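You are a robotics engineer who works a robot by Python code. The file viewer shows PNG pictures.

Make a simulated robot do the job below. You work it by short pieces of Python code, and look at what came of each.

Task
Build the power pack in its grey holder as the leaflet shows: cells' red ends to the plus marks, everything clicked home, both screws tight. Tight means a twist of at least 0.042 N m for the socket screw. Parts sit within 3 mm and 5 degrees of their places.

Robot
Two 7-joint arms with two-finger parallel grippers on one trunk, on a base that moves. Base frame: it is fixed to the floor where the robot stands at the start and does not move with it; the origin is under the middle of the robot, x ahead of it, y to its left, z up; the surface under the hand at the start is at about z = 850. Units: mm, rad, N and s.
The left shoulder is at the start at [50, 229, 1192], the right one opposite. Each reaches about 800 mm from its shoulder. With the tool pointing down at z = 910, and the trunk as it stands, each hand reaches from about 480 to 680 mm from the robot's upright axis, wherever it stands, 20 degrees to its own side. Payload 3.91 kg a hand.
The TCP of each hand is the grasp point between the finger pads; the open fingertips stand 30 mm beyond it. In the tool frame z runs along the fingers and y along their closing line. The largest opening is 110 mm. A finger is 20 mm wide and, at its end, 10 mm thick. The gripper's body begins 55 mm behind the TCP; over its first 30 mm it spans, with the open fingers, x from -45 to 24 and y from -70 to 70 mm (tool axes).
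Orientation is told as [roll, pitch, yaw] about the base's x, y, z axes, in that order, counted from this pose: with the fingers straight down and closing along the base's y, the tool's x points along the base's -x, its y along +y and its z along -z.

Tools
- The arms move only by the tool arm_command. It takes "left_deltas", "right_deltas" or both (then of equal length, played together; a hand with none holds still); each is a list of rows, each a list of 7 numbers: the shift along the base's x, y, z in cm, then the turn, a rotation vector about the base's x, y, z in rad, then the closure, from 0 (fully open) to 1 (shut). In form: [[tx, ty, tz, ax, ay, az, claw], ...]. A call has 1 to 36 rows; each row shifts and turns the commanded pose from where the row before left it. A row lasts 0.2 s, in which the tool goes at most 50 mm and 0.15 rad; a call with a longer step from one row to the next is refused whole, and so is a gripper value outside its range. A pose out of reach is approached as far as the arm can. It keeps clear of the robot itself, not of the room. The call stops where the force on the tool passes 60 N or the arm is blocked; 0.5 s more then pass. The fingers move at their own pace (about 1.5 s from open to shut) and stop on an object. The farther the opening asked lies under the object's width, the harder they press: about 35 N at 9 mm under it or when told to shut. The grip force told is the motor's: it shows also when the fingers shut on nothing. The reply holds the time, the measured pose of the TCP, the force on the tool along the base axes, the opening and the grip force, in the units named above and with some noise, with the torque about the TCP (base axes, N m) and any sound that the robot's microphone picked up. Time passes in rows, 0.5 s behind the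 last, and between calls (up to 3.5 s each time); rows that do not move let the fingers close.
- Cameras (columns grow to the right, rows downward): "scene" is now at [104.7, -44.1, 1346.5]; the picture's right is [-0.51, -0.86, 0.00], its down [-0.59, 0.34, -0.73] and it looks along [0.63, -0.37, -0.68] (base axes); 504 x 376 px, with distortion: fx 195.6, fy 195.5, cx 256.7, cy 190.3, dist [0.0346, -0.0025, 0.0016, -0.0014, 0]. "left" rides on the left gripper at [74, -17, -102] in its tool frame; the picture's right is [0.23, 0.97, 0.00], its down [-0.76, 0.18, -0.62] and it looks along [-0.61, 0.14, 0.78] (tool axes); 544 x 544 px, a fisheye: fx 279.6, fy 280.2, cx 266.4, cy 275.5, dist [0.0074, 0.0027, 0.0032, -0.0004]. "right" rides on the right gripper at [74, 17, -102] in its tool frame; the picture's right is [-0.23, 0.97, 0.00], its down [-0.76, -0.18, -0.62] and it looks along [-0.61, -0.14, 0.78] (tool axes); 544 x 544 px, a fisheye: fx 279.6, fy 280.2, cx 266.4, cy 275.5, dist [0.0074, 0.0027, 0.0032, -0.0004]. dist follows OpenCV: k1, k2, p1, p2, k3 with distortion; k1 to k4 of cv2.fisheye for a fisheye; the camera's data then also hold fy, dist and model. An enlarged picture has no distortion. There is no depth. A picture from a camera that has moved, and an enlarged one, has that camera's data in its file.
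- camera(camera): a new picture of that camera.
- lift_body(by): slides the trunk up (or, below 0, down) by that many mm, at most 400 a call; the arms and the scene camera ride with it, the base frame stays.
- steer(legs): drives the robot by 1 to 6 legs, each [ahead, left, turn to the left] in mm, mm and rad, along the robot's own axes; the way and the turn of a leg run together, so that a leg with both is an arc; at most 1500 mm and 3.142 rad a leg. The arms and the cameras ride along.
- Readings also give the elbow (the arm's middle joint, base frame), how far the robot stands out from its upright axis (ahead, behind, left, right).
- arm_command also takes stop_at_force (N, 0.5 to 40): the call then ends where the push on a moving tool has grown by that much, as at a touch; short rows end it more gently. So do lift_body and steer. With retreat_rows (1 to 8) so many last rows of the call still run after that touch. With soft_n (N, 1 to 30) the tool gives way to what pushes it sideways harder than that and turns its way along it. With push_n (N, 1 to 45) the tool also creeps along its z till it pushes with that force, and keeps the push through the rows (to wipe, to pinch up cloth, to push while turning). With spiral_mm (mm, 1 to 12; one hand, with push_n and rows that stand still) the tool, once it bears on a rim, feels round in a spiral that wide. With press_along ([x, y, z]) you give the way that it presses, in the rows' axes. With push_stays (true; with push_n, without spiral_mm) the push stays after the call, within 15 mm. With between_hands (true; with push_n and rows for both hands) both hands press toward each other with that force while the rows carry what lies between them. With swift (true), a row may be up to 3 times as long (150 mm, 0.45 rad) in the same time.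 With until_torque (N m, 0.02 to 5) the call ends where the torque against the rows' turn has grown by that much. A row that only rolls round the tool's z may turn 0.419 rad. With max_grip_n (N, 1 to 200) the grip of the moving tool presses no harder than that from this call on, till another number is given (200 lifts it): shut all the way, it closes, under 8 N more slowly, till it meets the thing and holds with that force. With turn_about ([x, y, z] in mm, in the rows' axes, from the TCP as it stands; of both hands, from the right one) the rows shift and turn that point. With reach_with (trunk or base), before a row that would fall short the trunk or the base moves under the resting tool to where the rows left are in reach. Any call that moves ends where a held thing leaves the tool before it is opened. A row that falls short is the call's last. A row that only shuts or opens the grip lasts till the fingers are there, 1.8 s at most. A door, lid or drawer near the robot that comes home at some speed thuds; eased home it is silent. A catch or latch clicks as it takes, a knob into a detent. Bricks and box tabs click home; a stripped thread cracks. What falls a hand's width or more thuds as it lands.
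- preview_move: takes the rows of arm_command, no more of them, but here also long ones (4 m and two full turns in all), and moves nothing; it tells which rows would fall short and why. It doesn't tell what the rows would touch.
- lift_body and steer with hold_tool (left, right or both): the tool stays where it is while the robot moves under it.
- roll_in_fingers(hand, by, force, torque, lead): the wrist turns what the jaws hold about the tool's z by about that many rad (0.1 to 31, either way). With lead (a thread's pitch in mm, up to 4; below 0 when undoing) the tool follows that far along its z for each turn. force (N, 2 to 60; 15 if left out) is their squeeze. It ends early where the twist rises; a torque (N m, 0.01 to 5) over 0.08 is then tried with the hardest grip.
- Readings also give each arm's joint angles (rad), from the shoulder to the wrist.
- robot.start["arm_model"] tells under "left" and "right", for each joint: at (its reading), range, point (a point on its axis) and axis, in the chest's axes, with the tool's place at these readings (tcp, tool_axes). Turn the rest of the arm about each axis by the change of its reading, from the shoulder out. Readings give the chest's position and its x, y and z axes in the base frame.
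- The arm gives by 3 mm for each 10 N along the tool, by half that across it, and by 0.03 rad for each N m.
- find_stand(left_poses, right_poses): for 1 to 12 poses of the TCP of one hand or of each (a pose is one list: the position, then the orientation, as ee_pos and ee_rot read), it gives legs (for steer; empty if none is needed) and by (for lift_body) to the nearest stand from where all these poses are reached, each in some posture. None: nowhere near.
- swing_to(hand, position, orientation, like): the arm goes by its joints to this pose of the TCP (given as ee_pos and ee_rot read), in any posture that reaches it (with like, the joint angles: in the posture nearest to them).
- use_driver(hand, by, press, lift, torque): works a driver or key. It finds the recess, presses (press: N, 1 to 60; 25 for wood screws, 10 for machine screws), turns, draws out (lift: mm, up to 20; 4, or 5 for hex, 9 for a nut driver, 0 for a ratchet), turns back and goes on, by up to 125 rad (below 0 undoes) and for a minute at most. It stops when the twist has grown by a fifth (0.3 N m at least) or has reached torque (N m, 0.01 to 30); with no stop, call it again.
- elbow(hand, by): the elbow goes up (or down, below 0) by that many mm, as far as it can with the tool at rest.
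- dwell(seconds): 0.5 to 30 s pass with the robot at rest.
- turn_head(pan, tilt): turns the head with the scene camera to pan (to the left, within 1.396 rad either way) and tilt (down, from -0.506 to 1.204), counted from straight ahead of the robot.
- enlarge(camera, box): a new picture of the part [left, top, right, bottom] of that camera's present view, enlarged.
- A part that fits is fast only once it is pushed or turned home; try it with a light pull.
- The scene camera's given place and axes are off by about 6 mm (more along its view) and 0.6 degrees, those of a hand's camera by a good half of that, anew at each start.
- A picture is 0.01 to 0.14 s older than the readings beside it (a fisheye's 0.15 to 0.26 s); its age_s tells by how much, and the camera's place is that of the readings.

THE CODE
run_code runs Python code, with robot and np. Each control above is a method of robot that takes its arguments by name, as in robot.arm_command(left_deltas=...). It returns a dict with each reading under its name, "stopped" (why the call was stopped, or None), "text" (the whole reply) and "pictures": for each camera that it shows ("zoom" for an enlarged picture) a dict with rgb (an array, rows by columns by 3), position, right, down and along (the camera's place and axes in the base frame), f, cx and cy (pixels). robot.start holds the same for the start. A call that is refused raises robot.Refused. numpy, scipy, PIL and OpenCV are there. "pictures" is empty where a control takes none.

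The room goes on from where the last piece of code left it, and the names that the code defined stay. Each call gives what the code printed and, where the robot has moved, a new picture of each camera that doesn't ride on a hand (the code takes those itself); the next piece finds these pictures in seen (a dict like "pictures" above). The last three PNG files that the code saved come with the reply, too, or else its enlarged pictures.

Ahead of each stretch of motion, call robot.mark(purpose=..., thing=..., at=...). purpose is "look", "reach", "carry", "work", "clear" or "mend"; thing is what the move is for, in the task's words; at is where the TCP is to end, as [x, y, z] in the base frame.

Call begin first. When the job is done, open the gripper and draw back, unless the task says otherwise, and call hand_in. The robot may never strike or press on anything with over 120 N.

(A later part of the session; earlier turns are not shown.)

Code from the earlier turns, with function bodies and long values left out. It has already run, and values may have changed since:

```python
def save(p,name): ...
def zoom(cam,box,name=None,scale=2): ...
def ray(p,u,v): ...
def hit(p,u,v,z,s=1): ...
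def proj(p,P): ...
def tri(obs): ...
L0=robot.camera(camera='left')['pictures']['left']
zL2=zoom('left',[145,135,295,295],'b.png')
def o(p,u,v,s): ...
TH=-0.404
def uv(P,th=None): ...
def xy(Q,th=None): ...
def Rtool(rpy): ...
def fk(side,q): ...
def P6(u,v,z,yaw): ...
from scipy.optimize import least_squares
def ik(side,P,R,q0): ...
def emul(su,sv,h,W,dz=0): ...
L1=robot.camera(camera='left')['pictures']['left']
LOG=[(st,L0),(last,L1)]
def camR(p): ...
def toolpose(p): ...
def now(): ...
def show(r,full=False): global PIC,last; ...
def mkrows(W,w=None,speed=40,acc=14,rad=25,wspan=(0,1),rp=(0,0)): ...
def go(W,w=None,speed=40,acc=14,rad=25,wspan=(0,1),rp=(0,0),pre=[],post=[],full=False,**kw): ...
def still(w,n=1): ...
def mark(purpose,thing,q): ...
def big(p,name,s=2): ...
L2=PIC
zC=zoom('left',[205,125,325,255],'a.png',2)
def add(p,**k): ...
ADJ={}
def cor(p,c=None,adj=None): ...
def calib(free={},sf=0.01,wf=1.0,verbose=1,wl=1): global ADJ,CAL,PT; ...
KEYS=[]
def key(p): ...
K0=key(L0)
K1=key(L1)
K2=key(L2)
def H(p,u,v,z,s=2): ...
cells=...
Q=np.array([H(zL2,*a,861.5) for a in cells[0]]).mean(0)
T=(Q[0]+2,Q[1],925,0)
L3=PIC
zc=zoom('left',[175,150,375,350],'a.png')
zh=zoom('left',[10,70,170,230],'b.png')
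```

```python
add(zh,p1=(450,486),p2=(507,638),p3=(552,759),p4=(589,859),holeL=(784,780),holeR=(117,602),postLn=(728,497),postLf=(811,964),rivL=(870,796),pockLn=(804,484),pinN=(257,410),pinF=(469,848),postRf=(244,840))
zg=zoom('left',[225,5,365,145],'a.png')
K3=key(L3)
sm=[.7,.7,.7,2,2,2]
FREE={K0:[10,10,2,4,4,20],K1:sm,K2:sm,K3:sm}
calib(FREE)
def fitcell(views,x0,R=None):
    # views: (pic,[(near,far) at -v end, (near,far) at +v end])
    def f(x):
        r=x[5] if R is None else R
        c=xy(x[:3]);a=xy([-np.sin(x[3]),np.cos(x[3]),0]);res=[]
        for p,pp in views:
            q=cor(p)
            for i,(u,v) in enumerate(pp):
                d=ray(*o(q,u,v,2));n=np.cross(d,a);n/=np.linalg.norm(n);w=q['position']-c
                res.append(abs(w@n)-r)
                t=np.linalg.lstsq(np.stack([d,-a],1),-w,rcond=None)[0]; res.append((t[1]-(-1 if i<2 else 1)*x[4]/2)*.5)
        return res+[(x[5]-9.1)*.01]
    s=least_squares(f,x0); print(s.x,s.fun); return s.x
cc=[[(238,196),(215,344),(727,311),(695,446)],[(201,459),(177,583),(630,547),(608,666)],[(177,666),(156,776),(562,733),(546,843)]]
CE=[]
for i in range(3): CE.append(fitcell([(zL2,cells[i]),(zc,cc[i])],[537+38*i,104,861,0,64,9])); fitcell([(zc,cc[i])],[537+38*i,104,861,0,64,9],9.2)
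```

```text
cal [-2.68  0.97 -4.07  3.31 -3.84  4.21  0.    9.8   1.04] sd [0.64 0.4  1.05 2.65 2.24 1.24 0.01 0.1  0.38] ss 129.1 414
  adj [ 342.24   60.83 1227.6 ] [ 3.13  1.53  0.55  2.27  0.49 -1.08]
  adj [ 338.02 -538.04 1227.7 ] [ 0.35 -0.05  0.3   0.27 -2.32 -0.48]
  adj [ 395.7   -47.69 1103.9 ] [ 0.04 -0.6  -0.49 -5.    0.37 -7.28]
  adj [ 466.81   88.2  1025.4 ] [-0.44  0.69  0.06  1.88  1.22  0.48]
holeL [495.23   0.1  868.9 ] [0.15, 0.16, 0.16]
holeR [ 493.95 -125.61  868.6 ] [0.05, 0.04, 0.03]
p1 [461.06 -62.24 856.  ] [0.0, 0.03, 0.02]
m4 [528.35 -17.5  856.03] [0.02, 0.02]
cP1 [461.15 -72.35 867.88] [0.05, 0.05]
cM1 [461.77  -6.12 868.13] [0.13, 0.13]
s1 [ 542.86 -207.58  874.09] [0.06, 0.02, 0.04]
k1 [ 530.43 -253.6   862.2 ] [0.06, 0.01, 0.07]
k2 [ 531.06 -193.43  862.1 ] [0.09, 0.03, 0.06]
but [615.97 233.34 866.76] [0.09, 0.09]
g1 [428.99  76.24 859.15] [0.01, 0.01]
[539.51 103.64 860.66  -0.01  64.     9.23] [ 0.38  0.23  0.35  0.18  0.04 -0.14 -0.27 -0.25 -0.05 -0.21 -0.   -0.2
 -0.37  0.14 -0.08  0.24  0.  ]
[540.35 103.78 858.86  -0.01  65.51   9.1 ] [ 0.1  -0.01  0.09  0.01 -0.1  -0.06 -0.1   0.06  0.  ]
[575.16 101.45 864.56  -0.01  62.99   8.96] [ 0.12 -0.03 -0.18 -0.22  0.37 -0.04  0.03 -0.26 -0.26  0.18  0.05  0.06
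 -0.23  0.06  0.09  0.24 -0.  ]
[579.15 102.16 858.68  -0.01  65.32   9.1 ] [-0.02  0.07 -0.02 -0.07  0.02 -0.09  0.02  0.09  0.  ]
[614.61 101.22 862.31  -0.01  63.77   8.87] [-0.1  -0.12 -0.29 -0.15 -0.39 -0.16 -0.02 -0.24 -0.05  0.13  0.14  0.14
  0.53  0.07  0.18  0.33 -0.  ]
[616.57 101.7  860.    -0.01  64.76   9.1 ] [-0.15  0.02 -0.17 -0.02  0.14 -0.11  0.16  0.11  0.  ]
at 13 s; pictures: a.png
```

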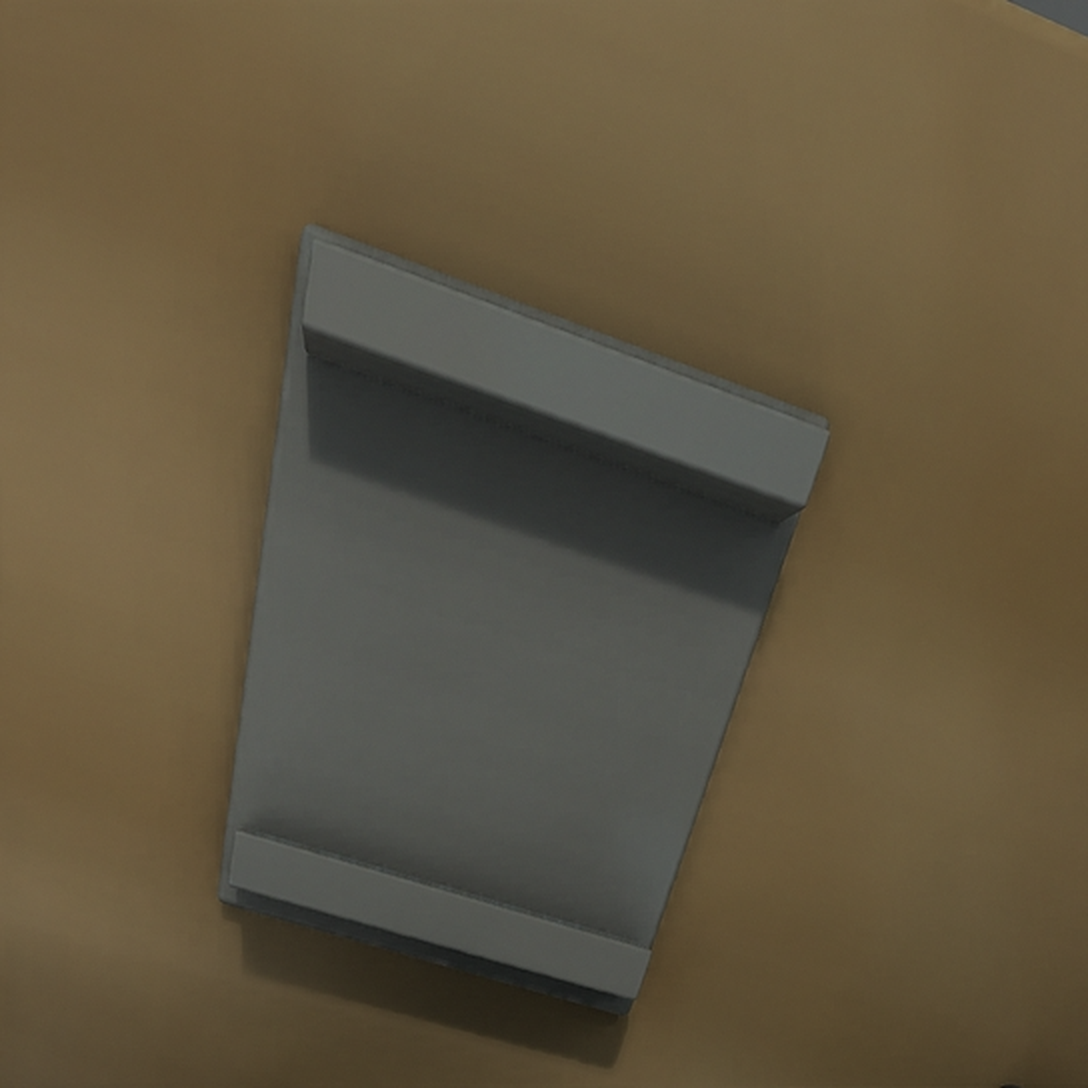

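```python
add(zg,g1=(314,238),g2=(304,323),g3=(829,433),g4=(804,507),g5=(236,828),g6=(229,884),g7=(652,950),g8=(636,1000))
sm=[1,1,1,4,4,5]
FREE={K0:[10,10,2,4,4,20],K1:sm,K2:sm,K3:sm}
calib(FREE)
def localize(p,Q):
    # world-model point (uvz) -> same point in the arm's own reported frame at picture p
    a=cor(p);b=cor(p,adj={}); return uv(b['position']+camR(b)@camR(a).T@(xy(Q)-a['position']))
c1=fitcell([(zL2,cells[0]),(zc,cc[0])],[537,104,861,0,64,9]); q=localize(zc,c1[:3]); print(q,c1[3])
T=(q[0],q[1],895.7,-0.008)
mark('reach','first cell',T); go([T],speed=15,acc=8,post=still(0),max_grip_n=40)
zc1=zoom('left',[175,150,375,350],'a.png'); zs=zoom('scene',[100,190,184,253],'b.png')
```

```text
cal [-2.53  0.84 -3.95  1.93 -3.22  3.73  0.    9.8   1.04] sd [0.67 0.47 1.07 2.94 2.66 1.28 0.01 0.1  0.38] ss 129.5 438
  adj [ 342.24   60.83 1227.6 ] [ 3.06  1.31  0.52  2.02  0.65 -1.9 ]
  adj [ 338.02 -538.04 1227.7 ] [ 0.27  0.03  0.23  0.66 -2.39 -1.  ]
  adj [ 395.7   -47.69 1103.9 ] [ 0.13 -0.63 -0.44 -4.92  0.5  -8.27]
  adj [ 466.81   88.2  1025.4 ] [-0.46  0.57  0.05  1.05  1.93  0.49]
holeL [495.3    0.01 869.29] [0.15, 0.15, 0.12]
holeR [ 494.08 -125.58  868.85] [0.06, 0.05, 0.02]
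p1 [461.22 -62.25 856.31] [0.01, 0.04, 0.05]
m4 [528.42 -17.57 856.44] [0.02, 0.02]
cP1 [461.26 -72.34 868.24] [0.05, 0.05]
cM1 [461.91  -6.2  868.49] [0.13, 0.13]
s1 [ 542.92 -207.5   874.29] [0.05, 0.02, 0.03]
k1 [ 530.53 -253.49  862.34] [0.06, 0.01, 0.06]
k2 [ 531.14 -193.35  862.3 ] [0.08, 0.02, 0.06]
but [616.03 233.01 867.32] [0.08, 0.08]
g1 [429.03  75.74 860.34] [0.3, 0.11, 0.23]
[538.67 103.21 862.79  -0.01  63.41   9.14] [ 0.39  0.19  0.41  0.14  0.01 -0.05 -0.16 -0.17 -0.06 -0.17 -0.06 -0.16
 -0.34  0.05 -0.18  0.17  0.  ]
[539.68 102.8  862.89] -0.006484171069519869
t 14.6 uvz [538.78 103.36 896.62] read [537.52 102.66 894.9 ] rp [0.0014, -0.0027] yaw -0.0096 F [0.4, -0.3, -1.2] T [0.01, 0.0, 0.02] w 63.6 34.6 stop: None
    ["left joints allow a turn about the tool's z of: [3.316, -2.618]"]
at 15 s; pictures: scene, a.png, b.png
```

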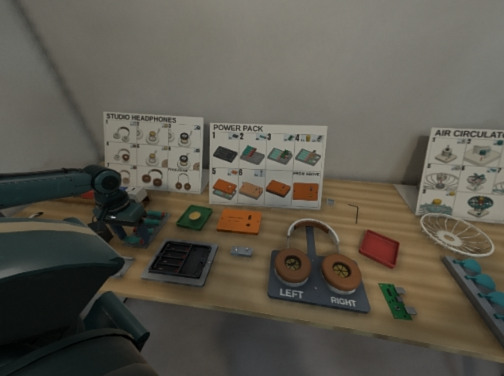

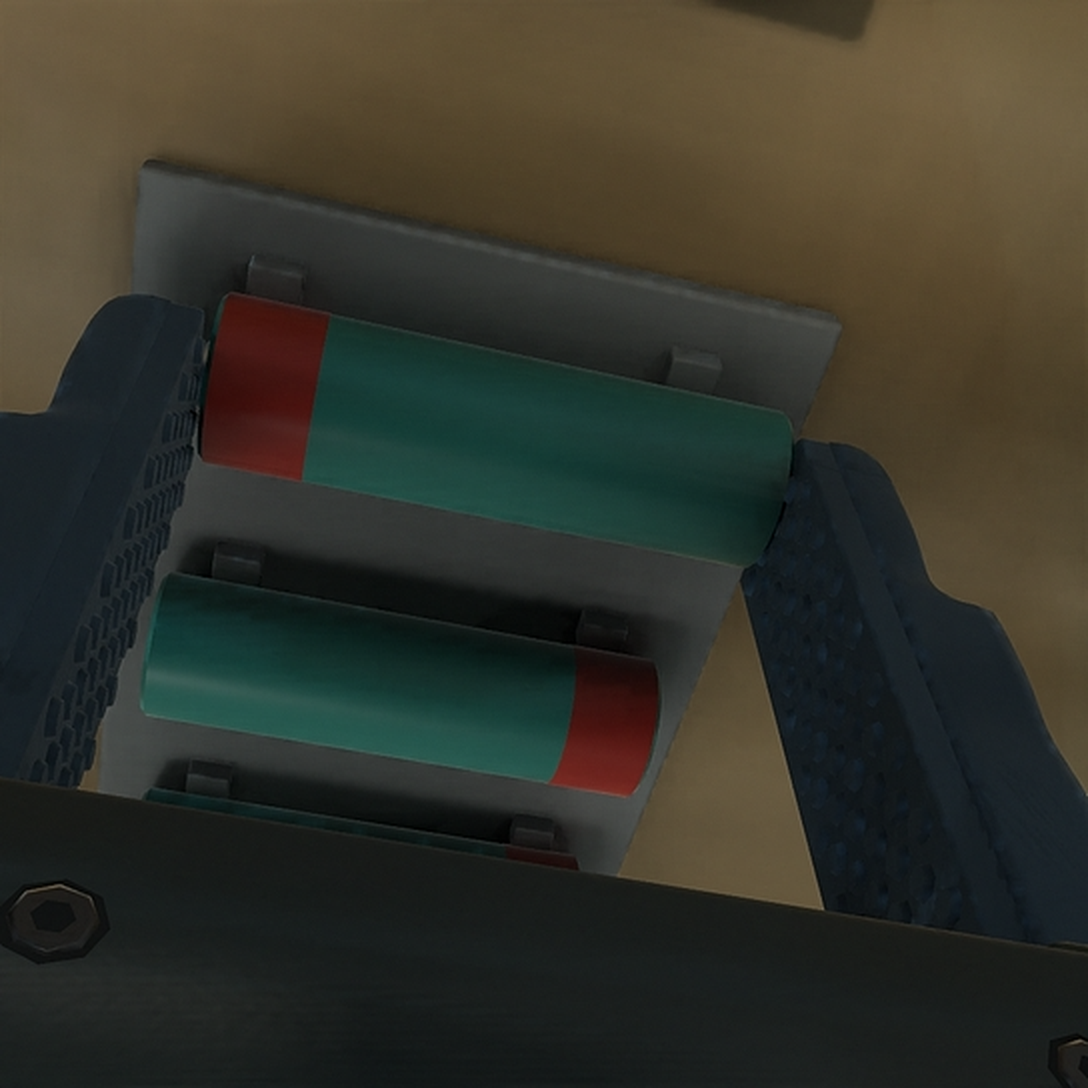

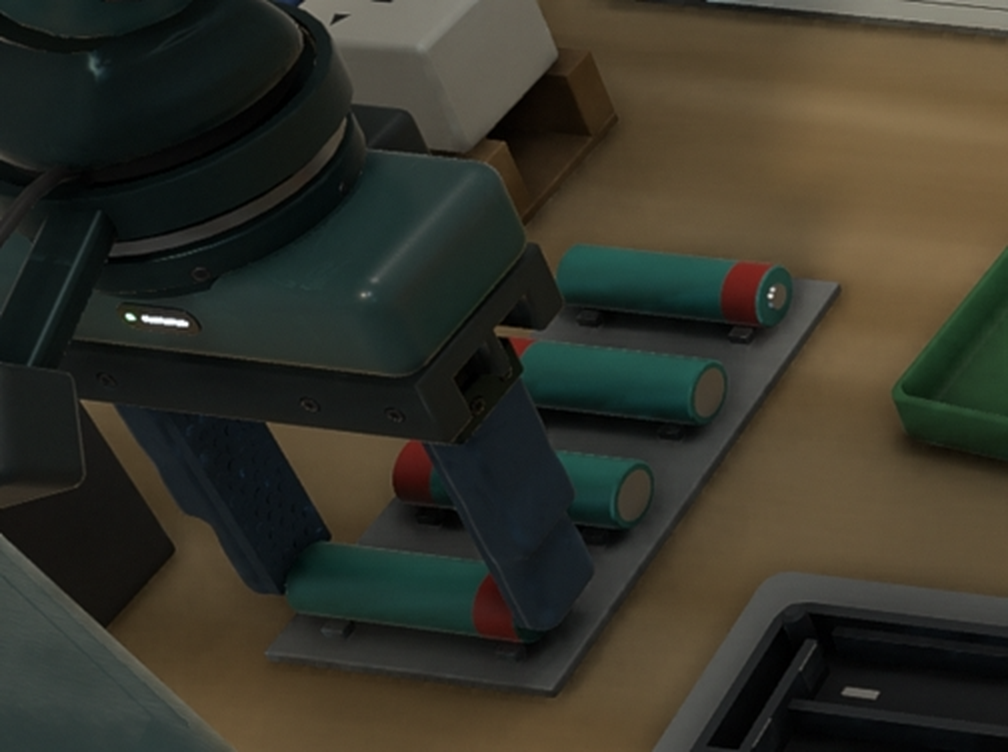

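```python
ADJ[key(zc1)]=ADJ[K3]
h1=[(228,291),(200,458),(791,414),(752,567)]
fitcell([(zc1,[(168,572),(141,713),(657,664),(632,798)]),(zc,cc[1])],[575,104,861,0,64,9])
x=fitcell([(zc1,h1),(zc,cc[0])],[537,104,861,0,64,9])
def intool(p,Q):
    P,R=toolpose(p); return R.T@(xy(localize(p,Q))-P)
print('cell in tool',intool(zc1,x[:3]))
SL=[(PT['cP%d'%i]+PT['cM%d'%i])/2 for i in (1,2,3,4)]; print(SL)
q=localize(zC,SL[1]); print(q)
T=(q[0],q[1],918,-0.003)
mark('carry','first cell',T); go([(538.8,103.3,940,-0.009),(q[0],q[1],940,-0.003),T],rad=22,full=True); L4=PIC
z41=zoom('left',[175,140,375,340],'a.png'); z42=zoom('left',[40,70,240,290],'b.png'); zs=zoom('scene',[140,225,224,288],'c.png')
```

```text
[580.49 101.66 856.58  -0.01  66.98   9.42] [ 0.16 -0.37  0.06 -0.46  0.11  0.05  0.12 -0.02 -0.19  0.48 -0.07  0.36
 -0.08 -0.12 -0.1   0.08  0.  ]
[543.86 105.27 850.06  -0.01  69.89   9.82] [ 0.45  0.31 -0.04  0.23  0.23  0.87 -0.04  0.71 -0.28 -0.28  0.19 -0.25
 -0.41 -0.86 -0.1  -0.72  0.01]
cell in tool [-5.93  1.49 46.47]
[array([461.59, -39.27, 868.37]), array([483.82, -39.54, 868.49]), array([506.01, -39.73, 868.65]), array([528.23, -39.93, 868.67])]
[483.02 -37.17 868.85]
t 16.4 uvz [481.37 -36.94 915.54] read [481.15 -36.93 915.2 ] rp [-0.0029, 0.0028] yaw 0.0005 F [-0.3, -0.2, -1.2] T [-0.02, 0.0, -0.03] w 63.6 35.0 stop: None
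    ["left joints allow a turn about the tool's z of: [3.84, -2.094]"]
    q [1.363, 1.868, -1.735, 2.258, 1.384, -1.253, 0.873] elbow [ 286.16  165.3  1204.2 ] chest [-61.3, -320.0, 1192.5]
at 16 s; pictures: scene, a.png, b.png, c.png
```

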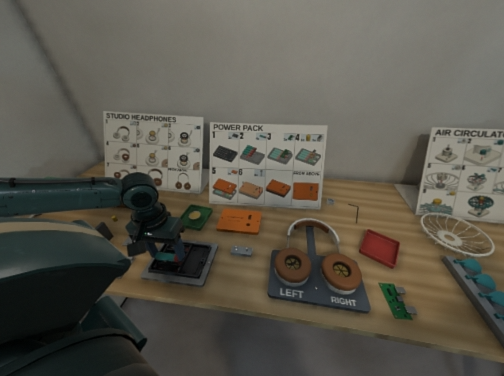

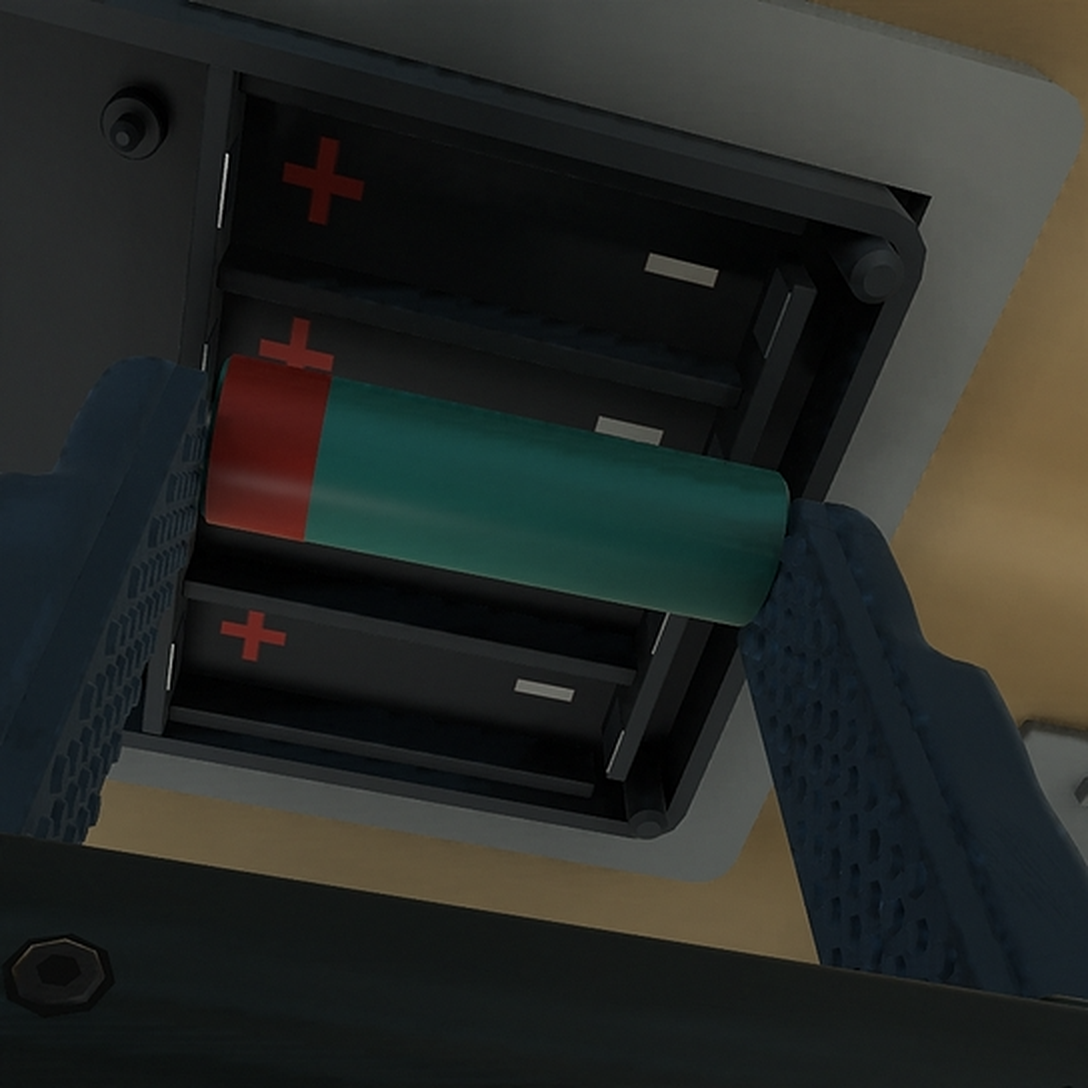

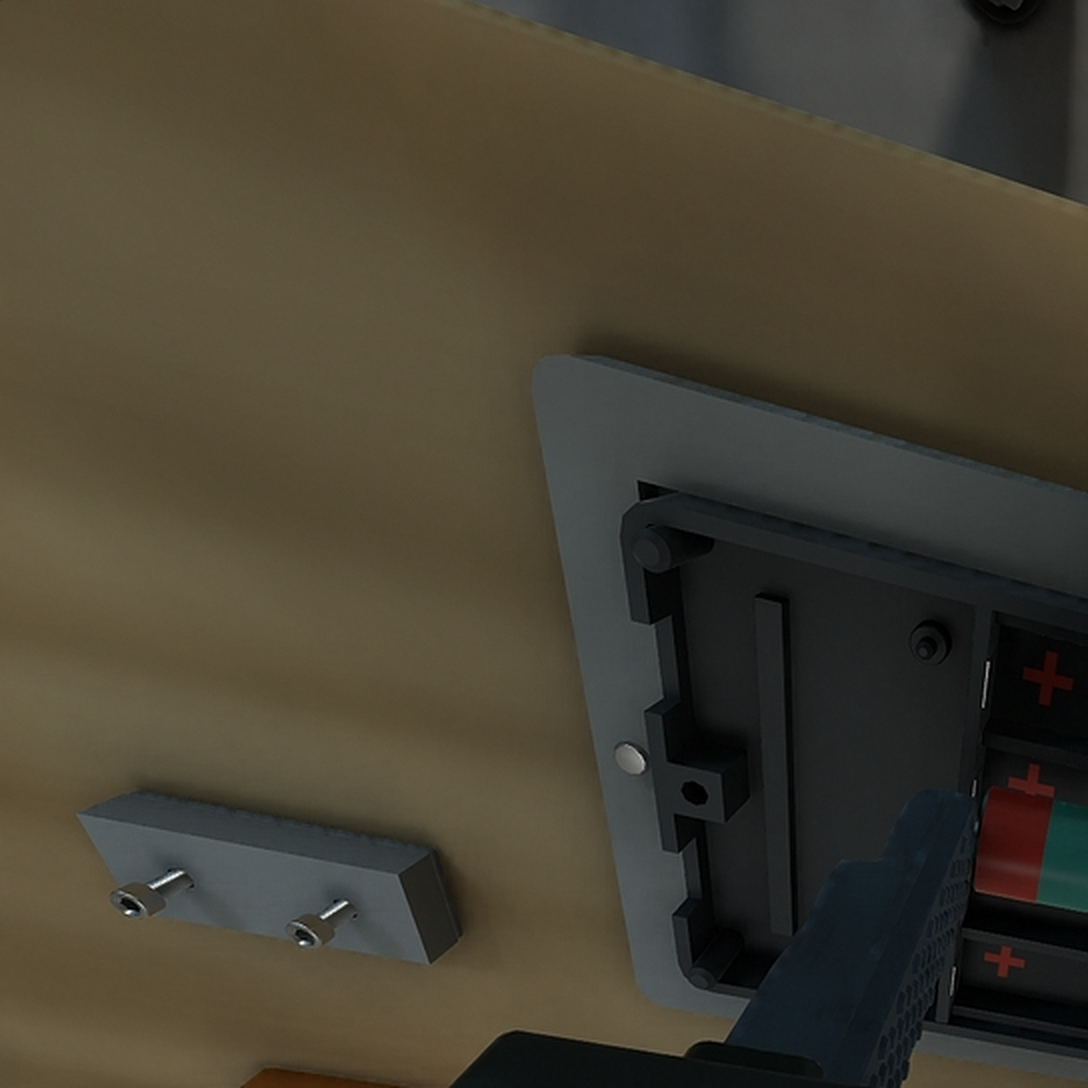

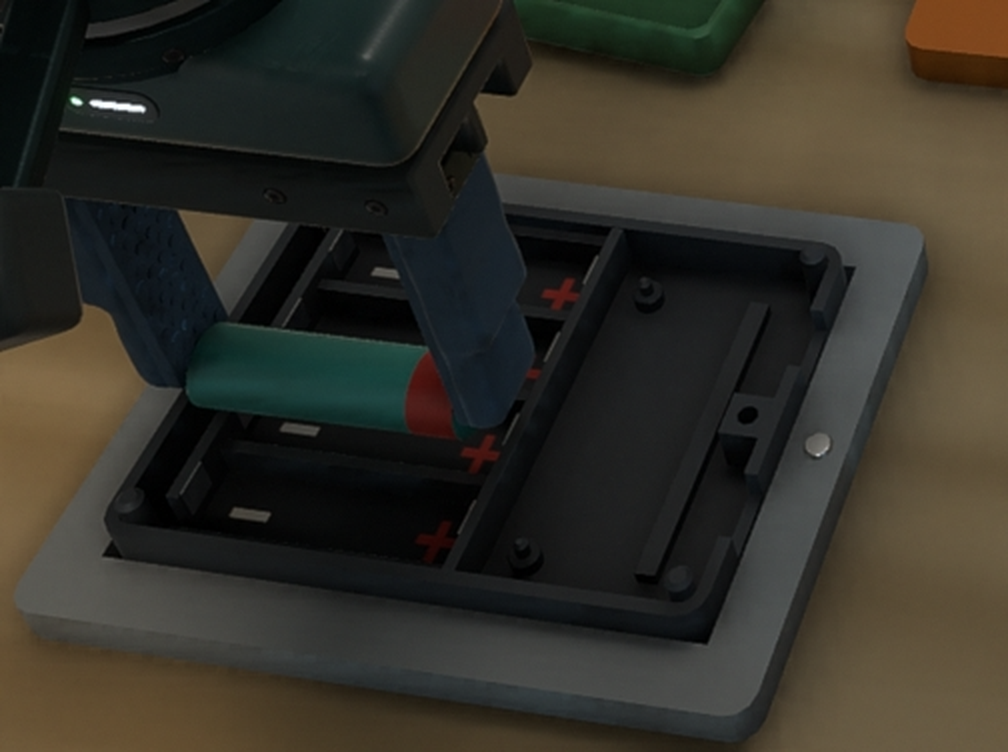

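```python
add(z41,p1=(323,181),p4=(253,636),m1=(681,270),m4=(544,690),cP1=(223,190),cP4=(171,666),cM1=(777,325),cM4=(617,751),postLn=(879,276),postLf=(647,826),pinN=(122,138),pockLn=(931,197))
add(z42,holeR=(694,793),postRn=(648,551),postRf=(701,980),pockRn=(637,481),rivR=(630,758),s1=(305,934),s2=(130,903),k1=(77,814),k2=(398,874),k3=(428,964))
K4=key(L4);FREE[K4]=sm; calib(FREE)
def celltool(p,pp,R=9.15,L=63.8):
    q=cor(p,adj={});P,Rt=toolpose(p);oc=Rt.T@(q['position']-P)
    def f(x):
        a=np.array([x[3],1,x[4]]);a/=np.linalg.norm(a);res=[]
        for i,(u,v) in enumerate(pp):
            d=Rt.T@ray(*o(q,u,v,2));n=np.cross(d,a);n/=np.linalg.norm(n);w=oc-x[:3]
            res.append(abs(w@n)-R); t=np.linalg.lstsq(np.stack([d,-a],1),-w,rcond=None)[0]; res.append(t[1]-(-1 if i<2 else 1)*L/2)
        return res+[x[4]*10]
    s=least_squares(f,[0,0,35,0,0]); return s.x.round(3).tolist(),s.fun
print(celltool(z41,[(232,353),(204,520),(788,476),(749,627)]))
SL=[(PT['cP%d'%i]+PT['cM%d'%i])/2 for i in (1,2,3,4)]
for n in ['cP1','cM1','cP2','cM2','cP4','cM4','p2','holeL']: print(n,PT[n],intool(z41,PT[n]))
print(localize(z41,SL[1]))
D=np.array([Rtool(r['left_ee_rot']).T@(p['position']-r['left_ee_pos']) for r,p in LOG]);print(D,D.mean(0))
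```

```text
cal [-2.5   0.91 -3.9   1.71 -3.63  3.65  0.    9.8   1.03] sd [0.66 0.44 1.07 2.79 2.51 1.24 0.01 0.1  0.38] ss 199.5 510
  adj [ 342.24   60.83 1227.6 ] [ 2.75  1.43  0.21  2.4   1.32 -1.73]
  adj [ 338.02 -538.04 1227.7 ] [ 0.14 -0.1   0.01  0.05 -1.12 -1.08]
  adj [ 395.7   -47.69 1103.9 ] [-0.27 -0.6  -0.84 -4.45  1.   -8.15]
  adj [ 466.81   88.2  1025.4 ] [-0.95  0.76 -0.41  1.07  1.47  0.67]
  adj [ 407.66  -53.78 1017.3 ] [ 1.23 -0.01  3.4   0.19 -1.5  -0.86]
holeL [494.88  -0.04 868.67] [0.16, 0.15, 0.13]
holeR [ 493.64 -125.7   868.28] [0.05, 0.06, 0.03, 0.04]
p1 [460.76 -62.3  855.73] [0.02, 0.05, 0.07, 0.05]
m4 [528.1  -17.65 855.58] [0.05, 0.04, 0.05]
cP1 [460.78 -72.41 867.65] [0.07, 0.04, 0.05]
cM1 [461.46  -6.26 867.76] [0.17, 0.09, 0.07]
s1 [ 542.78 -207.98  873.03] [0.13, 0.11, 0.17, 0.33]
k1 [ 530.38 -254.04  861.39] [0.11, 0.08, 0.12, 0.26]
k2 [ 531.   -193.85  861.2 ] [0.1, 0.02, 0.08, 0.08]
but [615.7  233.11 866.6 ] [0.08, 0.08]
g1 [428.57  75.75 859.7 ] [0.3, 0.11, 0.23]
([1.912, 0.8, 31.224, -0.004, 0.002], array([-0.05,  0.01,  0.  , -0.07, -0.19,  0.18, -0.25, -0.11,  0.02]))
cP1 [460.78 -72.41 867.65] [ 21.78 -35.86  51.51]
cM1 [461.46  -6.26 867.76] [21.13 30.29 51.26]
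cP2 [483.04 -72.66 867.8 ] [ -0.47 -36.11  51.33]
cM2 [483.75  -6.56 867.89] [-1.16 30.   51.1 ]
cP4 [527.68 -73.08 867.62] [-45.12 -36.51  51.44]
cM4 [528.05  -6.91 868.03] [-45.46  29.66  50.89]
p2 [483.15 -62.54 855.69] [ -0.6  -25.95  63.42]
holeL [494.88  -0.04 868.67] [-12.29  36.52  50.29]
[482.04 -40.15 864.34]
[[  73.4   -17.9  -100.2 ]
 [  74.23  -16.49 -101.18]
 [  73.7   -16.2  -102.11]
 [  72.63  -17.7  -101.61]
 [  72.69  -16.46 -103.24]
 [  73.71  -16.98 -101.92]] [  73.4   -16.96 -101.71]
at 16 s; pictures: none, as the robot has not moved
```

```python
L4b,P,R,e=now(); print(uv(P),e-[0,0,TH],L4b['position'],L4['position'],L4b['age_s'],z41['age_s'])
z43=zoom('left',[175,140,375,340],'a.png'); z44=zoom('left',[40,70,240,290],'b.png')
print(np.abs(z43['rgb'].astype(float)-z41['rgb']).mean())
```

```text
[481.37 -36.94 915.54] [-0.  0.  0.] [ 353.7 -209.7 1017.3] [ 353.7 -209.7 1017.3] 0.213 0.213
2.6519495206170705
at 16 s; pictures: a.png, b.png
```

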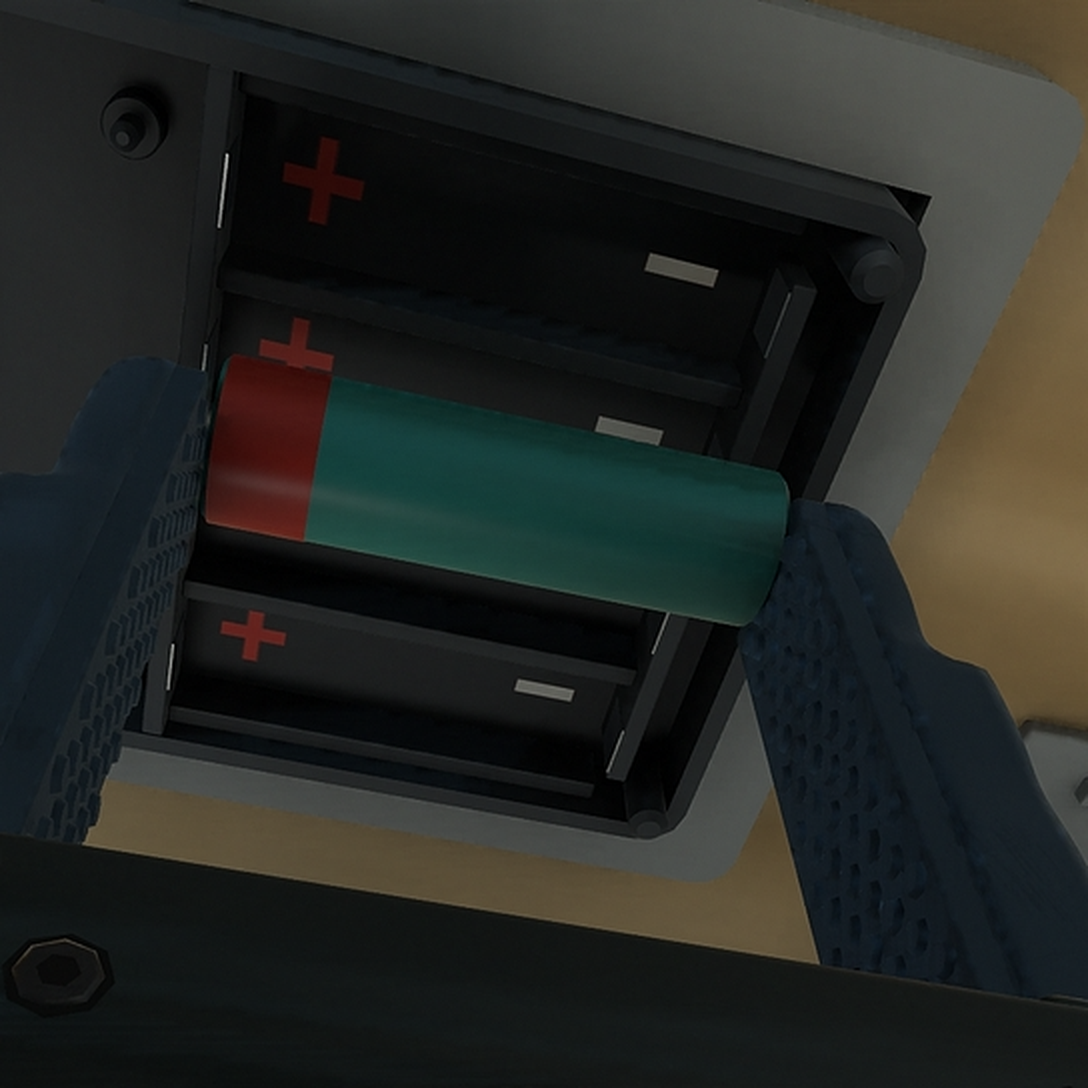

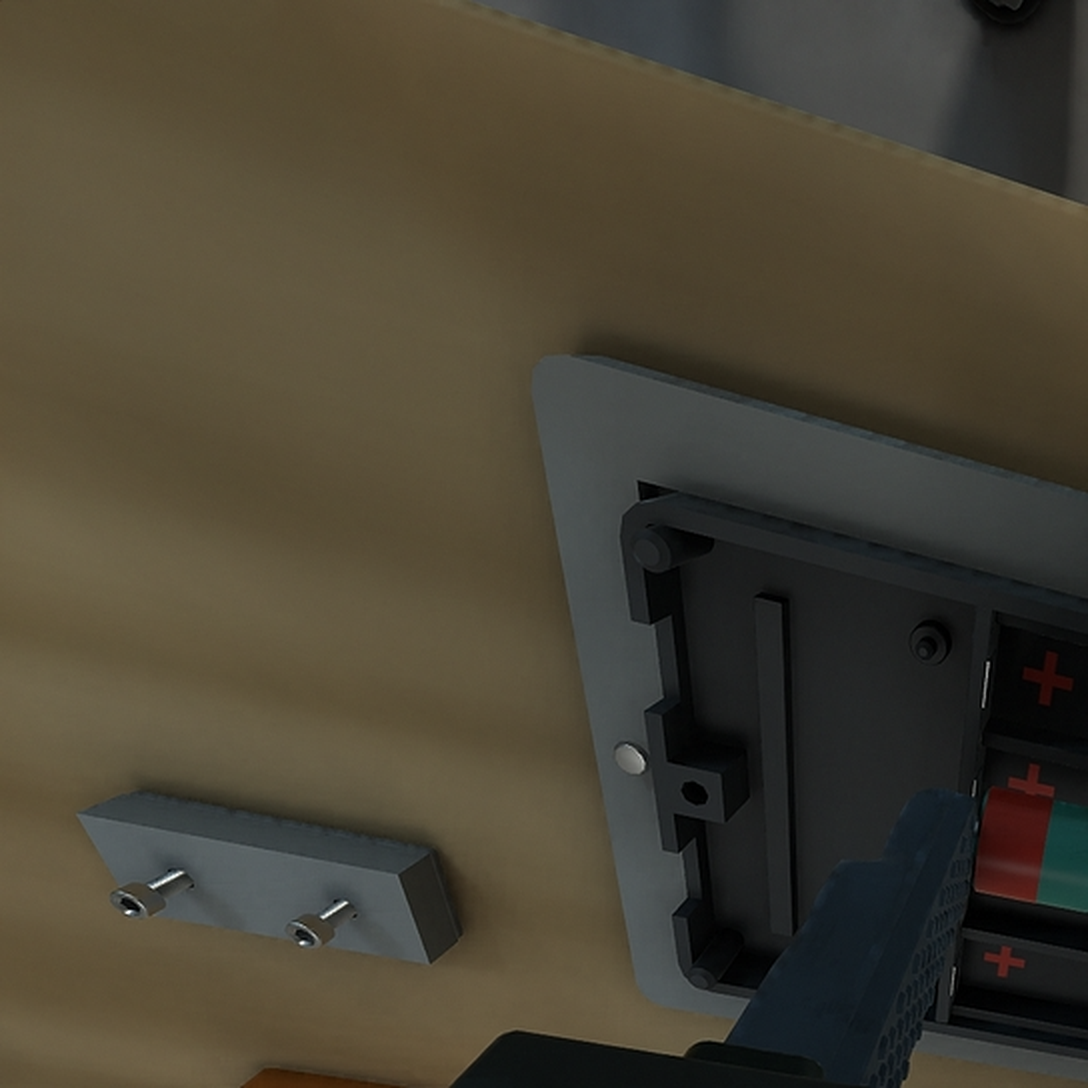

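```python
r=robot.dwell(seconds=0.5); show(r); L5=PIC
z51=zoom('left',[175,140,375,340],'a.png'); z52=zoom('left',[40,70,240,290],'b.png')
```

```text
t 16.9 uvz [481.41 -36.81 915.84] read [481.21 -36.8  915.4 ] rp [-0.003, 0.0029] yaw 0.0006 F [0.6, 0.7, 0.3] T [-0.02, -0.01, 0.0] w 63.6 34.8 stop: None
    ['left_mean force: [-0.21, -0.26, -0.75]', 'right_mean force: [0.08, 0.15, -0.27]']
at 17 s; pictures: scene, a.png, b.png
```

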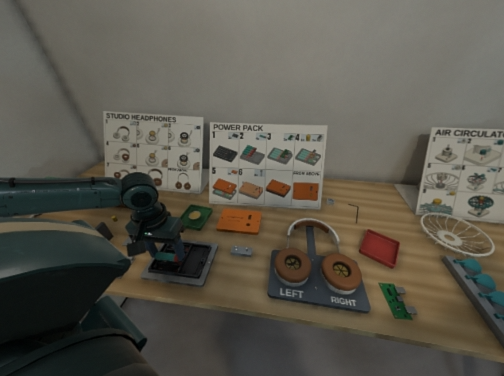

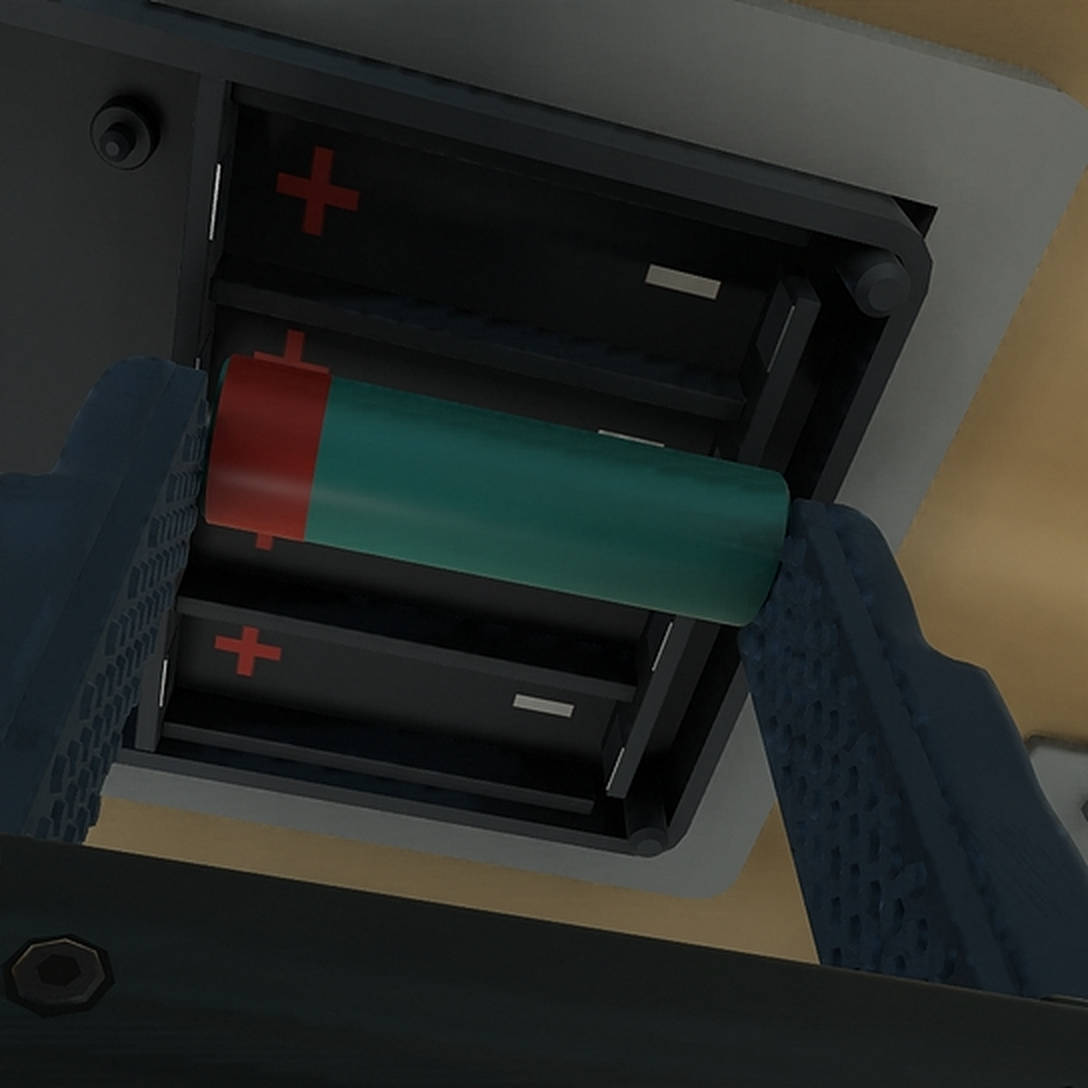

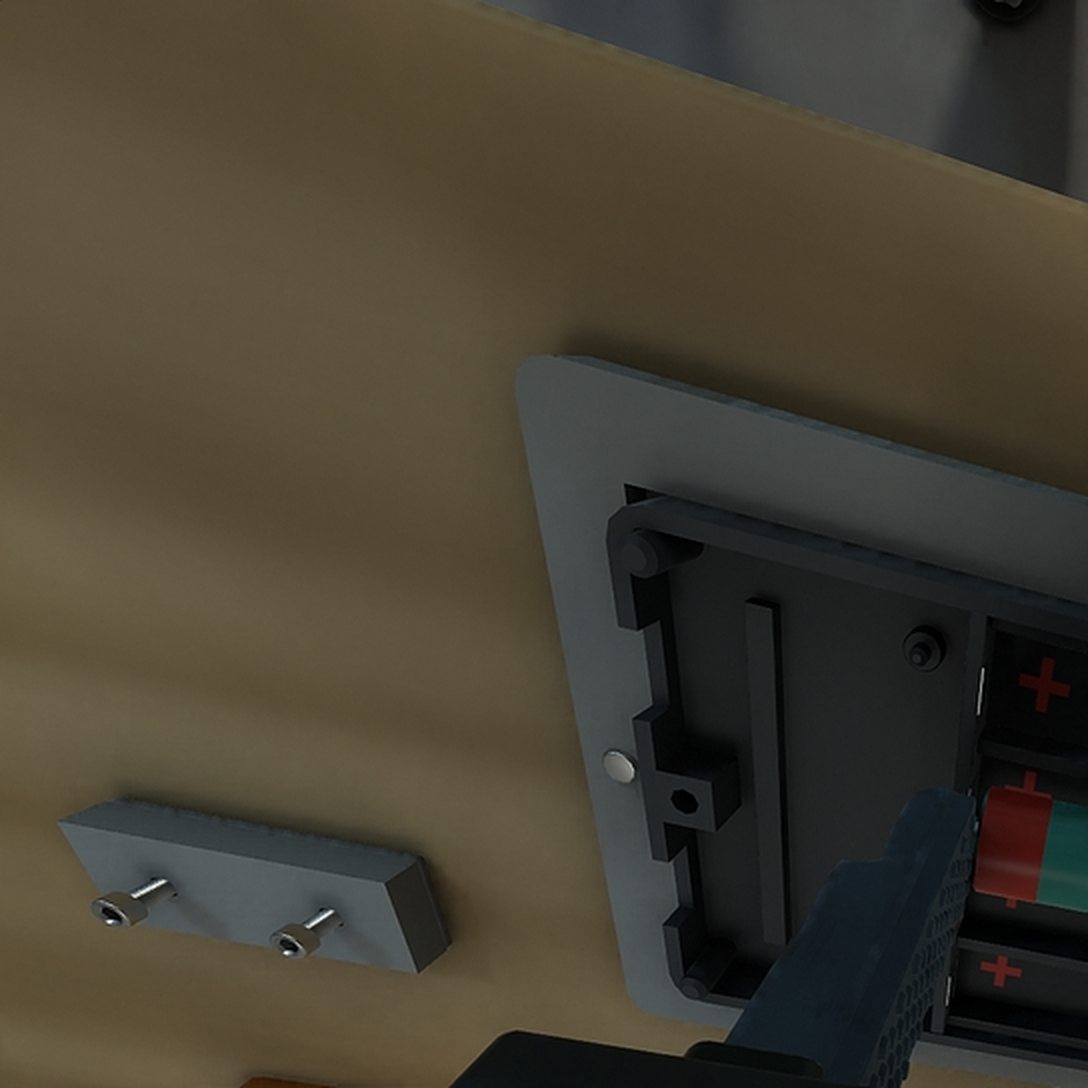

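```python
add(z51,p1=(318,192),p4=(248,651),m1=(683,281),m4=(543,706),cP1=(215,202),cP4=(163,683),cM1=(781,338),cM4=(617,769),postLn=(884,290),postLf=(648,844),pinN=(111,148),pockLn=(938,207))
add(z52,holeR=(684,801),postRn=(635,555),postRf=(691,990),pockRn=(623,484),rivR=(619,765),s1=(290,944),s2=(110,912),k1=(57,821),k2=(385,882),k3=(417,974))
K5=key(L5);print(K5,K4)
tight=[.4,.4,.4,1.5,1.5,1.5]; loose=[4,4,4,5,5,8]
FREE={K0:[5,5,.5,1.5,1.5,5],K1:tight,K2:loose,K3:loose,K4:loose,K5:tight}
calib(FREE)
SL=[(PT['cP%d'%i]+PT['cM%d'%i])/2 for i in (1,2,3,4)]
for n in ['cP2','cM2','p2','holeL']: print(n,PT[n],intool(z51,PT[n]))
za=zoom('left',[180,175,270,265],'a.png');zb_=zoom('left',[290,195,380,285],'b.png');zs=zoom('scene',[150,240,200,277],'c.png')
```

```text
(np.float64(353.7), np.float64(-209.7), np.float64(1017.3)) (np.float64(353.7), np.float64(-209.7), np.float64(1017.3))
cal [-2.46  0.64 -3.65  0.33 -2.16  3.54  0.    9.79  0.98] sd [0.64 0.37 1.1  2.36 2.01 1.11 0.01 0.1  0.4 ] ss 6898.4 576
  adj [ 342.24   60.83 1227.6 ] [ 0.58  0.6  -0.56  2.44  0.36 -0.45]
  adj [ 338.02 -538.04 1227.7 ] [-0.05 -0.02 -0.08 -0.32  0.66 -0.03]
  adj [ 395.7   -47.69 1103.9 ] [-1.46 -1.14 -1.44 -3.6   1.9  -6.81]
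  adj [ 466.81   88.2  1025.4 ] [-2.54  0.51 -0.66  1.61  2.26  1.89]
  adj [ 407.66  -53.78 1017.3 ] [ 0.08  0.02  0.63 -0.74 -0.62  0.13]
holeL [493.65  -0.7  868.3 ] [0.15, 0.15, 0.13]
holeR [ 492.66 -126.1   867.76] [0.05, 0.03, 0.05, 1.26, 1.27]
p1 [459.73 -62.86 855.36] [0.05, 0.08, 0.07, 0.73, 0.74]
m4 [526.84 -18.21 855.22] [0.08, 0.06, 1.39, 1.29]
cP1 [459.72 -72.95 867.38] [0.05, 0.08, 0.84, 0.8]
cM1 [460.26  -6.99 867.4 ] [0.19, 0.05, 0.95, 0.83]
s1 [ 541.73 -207.89  872.54] [0.22, 0.18, 0.26, 1.96, 1.4]
k1 [ 529.51 -253.9   860.94] [0.12, 0.11, 0.14, 1.54, 1.8]
k2 [ 529.94 -193.84  860.83] [0.06, 0.02, 0.09, 1.51, 1.51]
but [613.93 232.5  866.53] [0.15, 0.15]
g1 [427.29  74.83 859.46] [0.3, 0.11, 0.23]
cP2 [482.   -73.23 867.27] [ -0.51 -36.27  49.38]
cM2 [482.56  -7.23 867.5 ] [-1.12 29.72 48.92]
p2 [482.08 -63.09 855.25] [ -0.63 -26.09  61.36]
holeL [493.65  -0.7  868.3 ] [-12.21  36.25  48.08]
at 17 s; pictures: a.png, b.png, c.png
```

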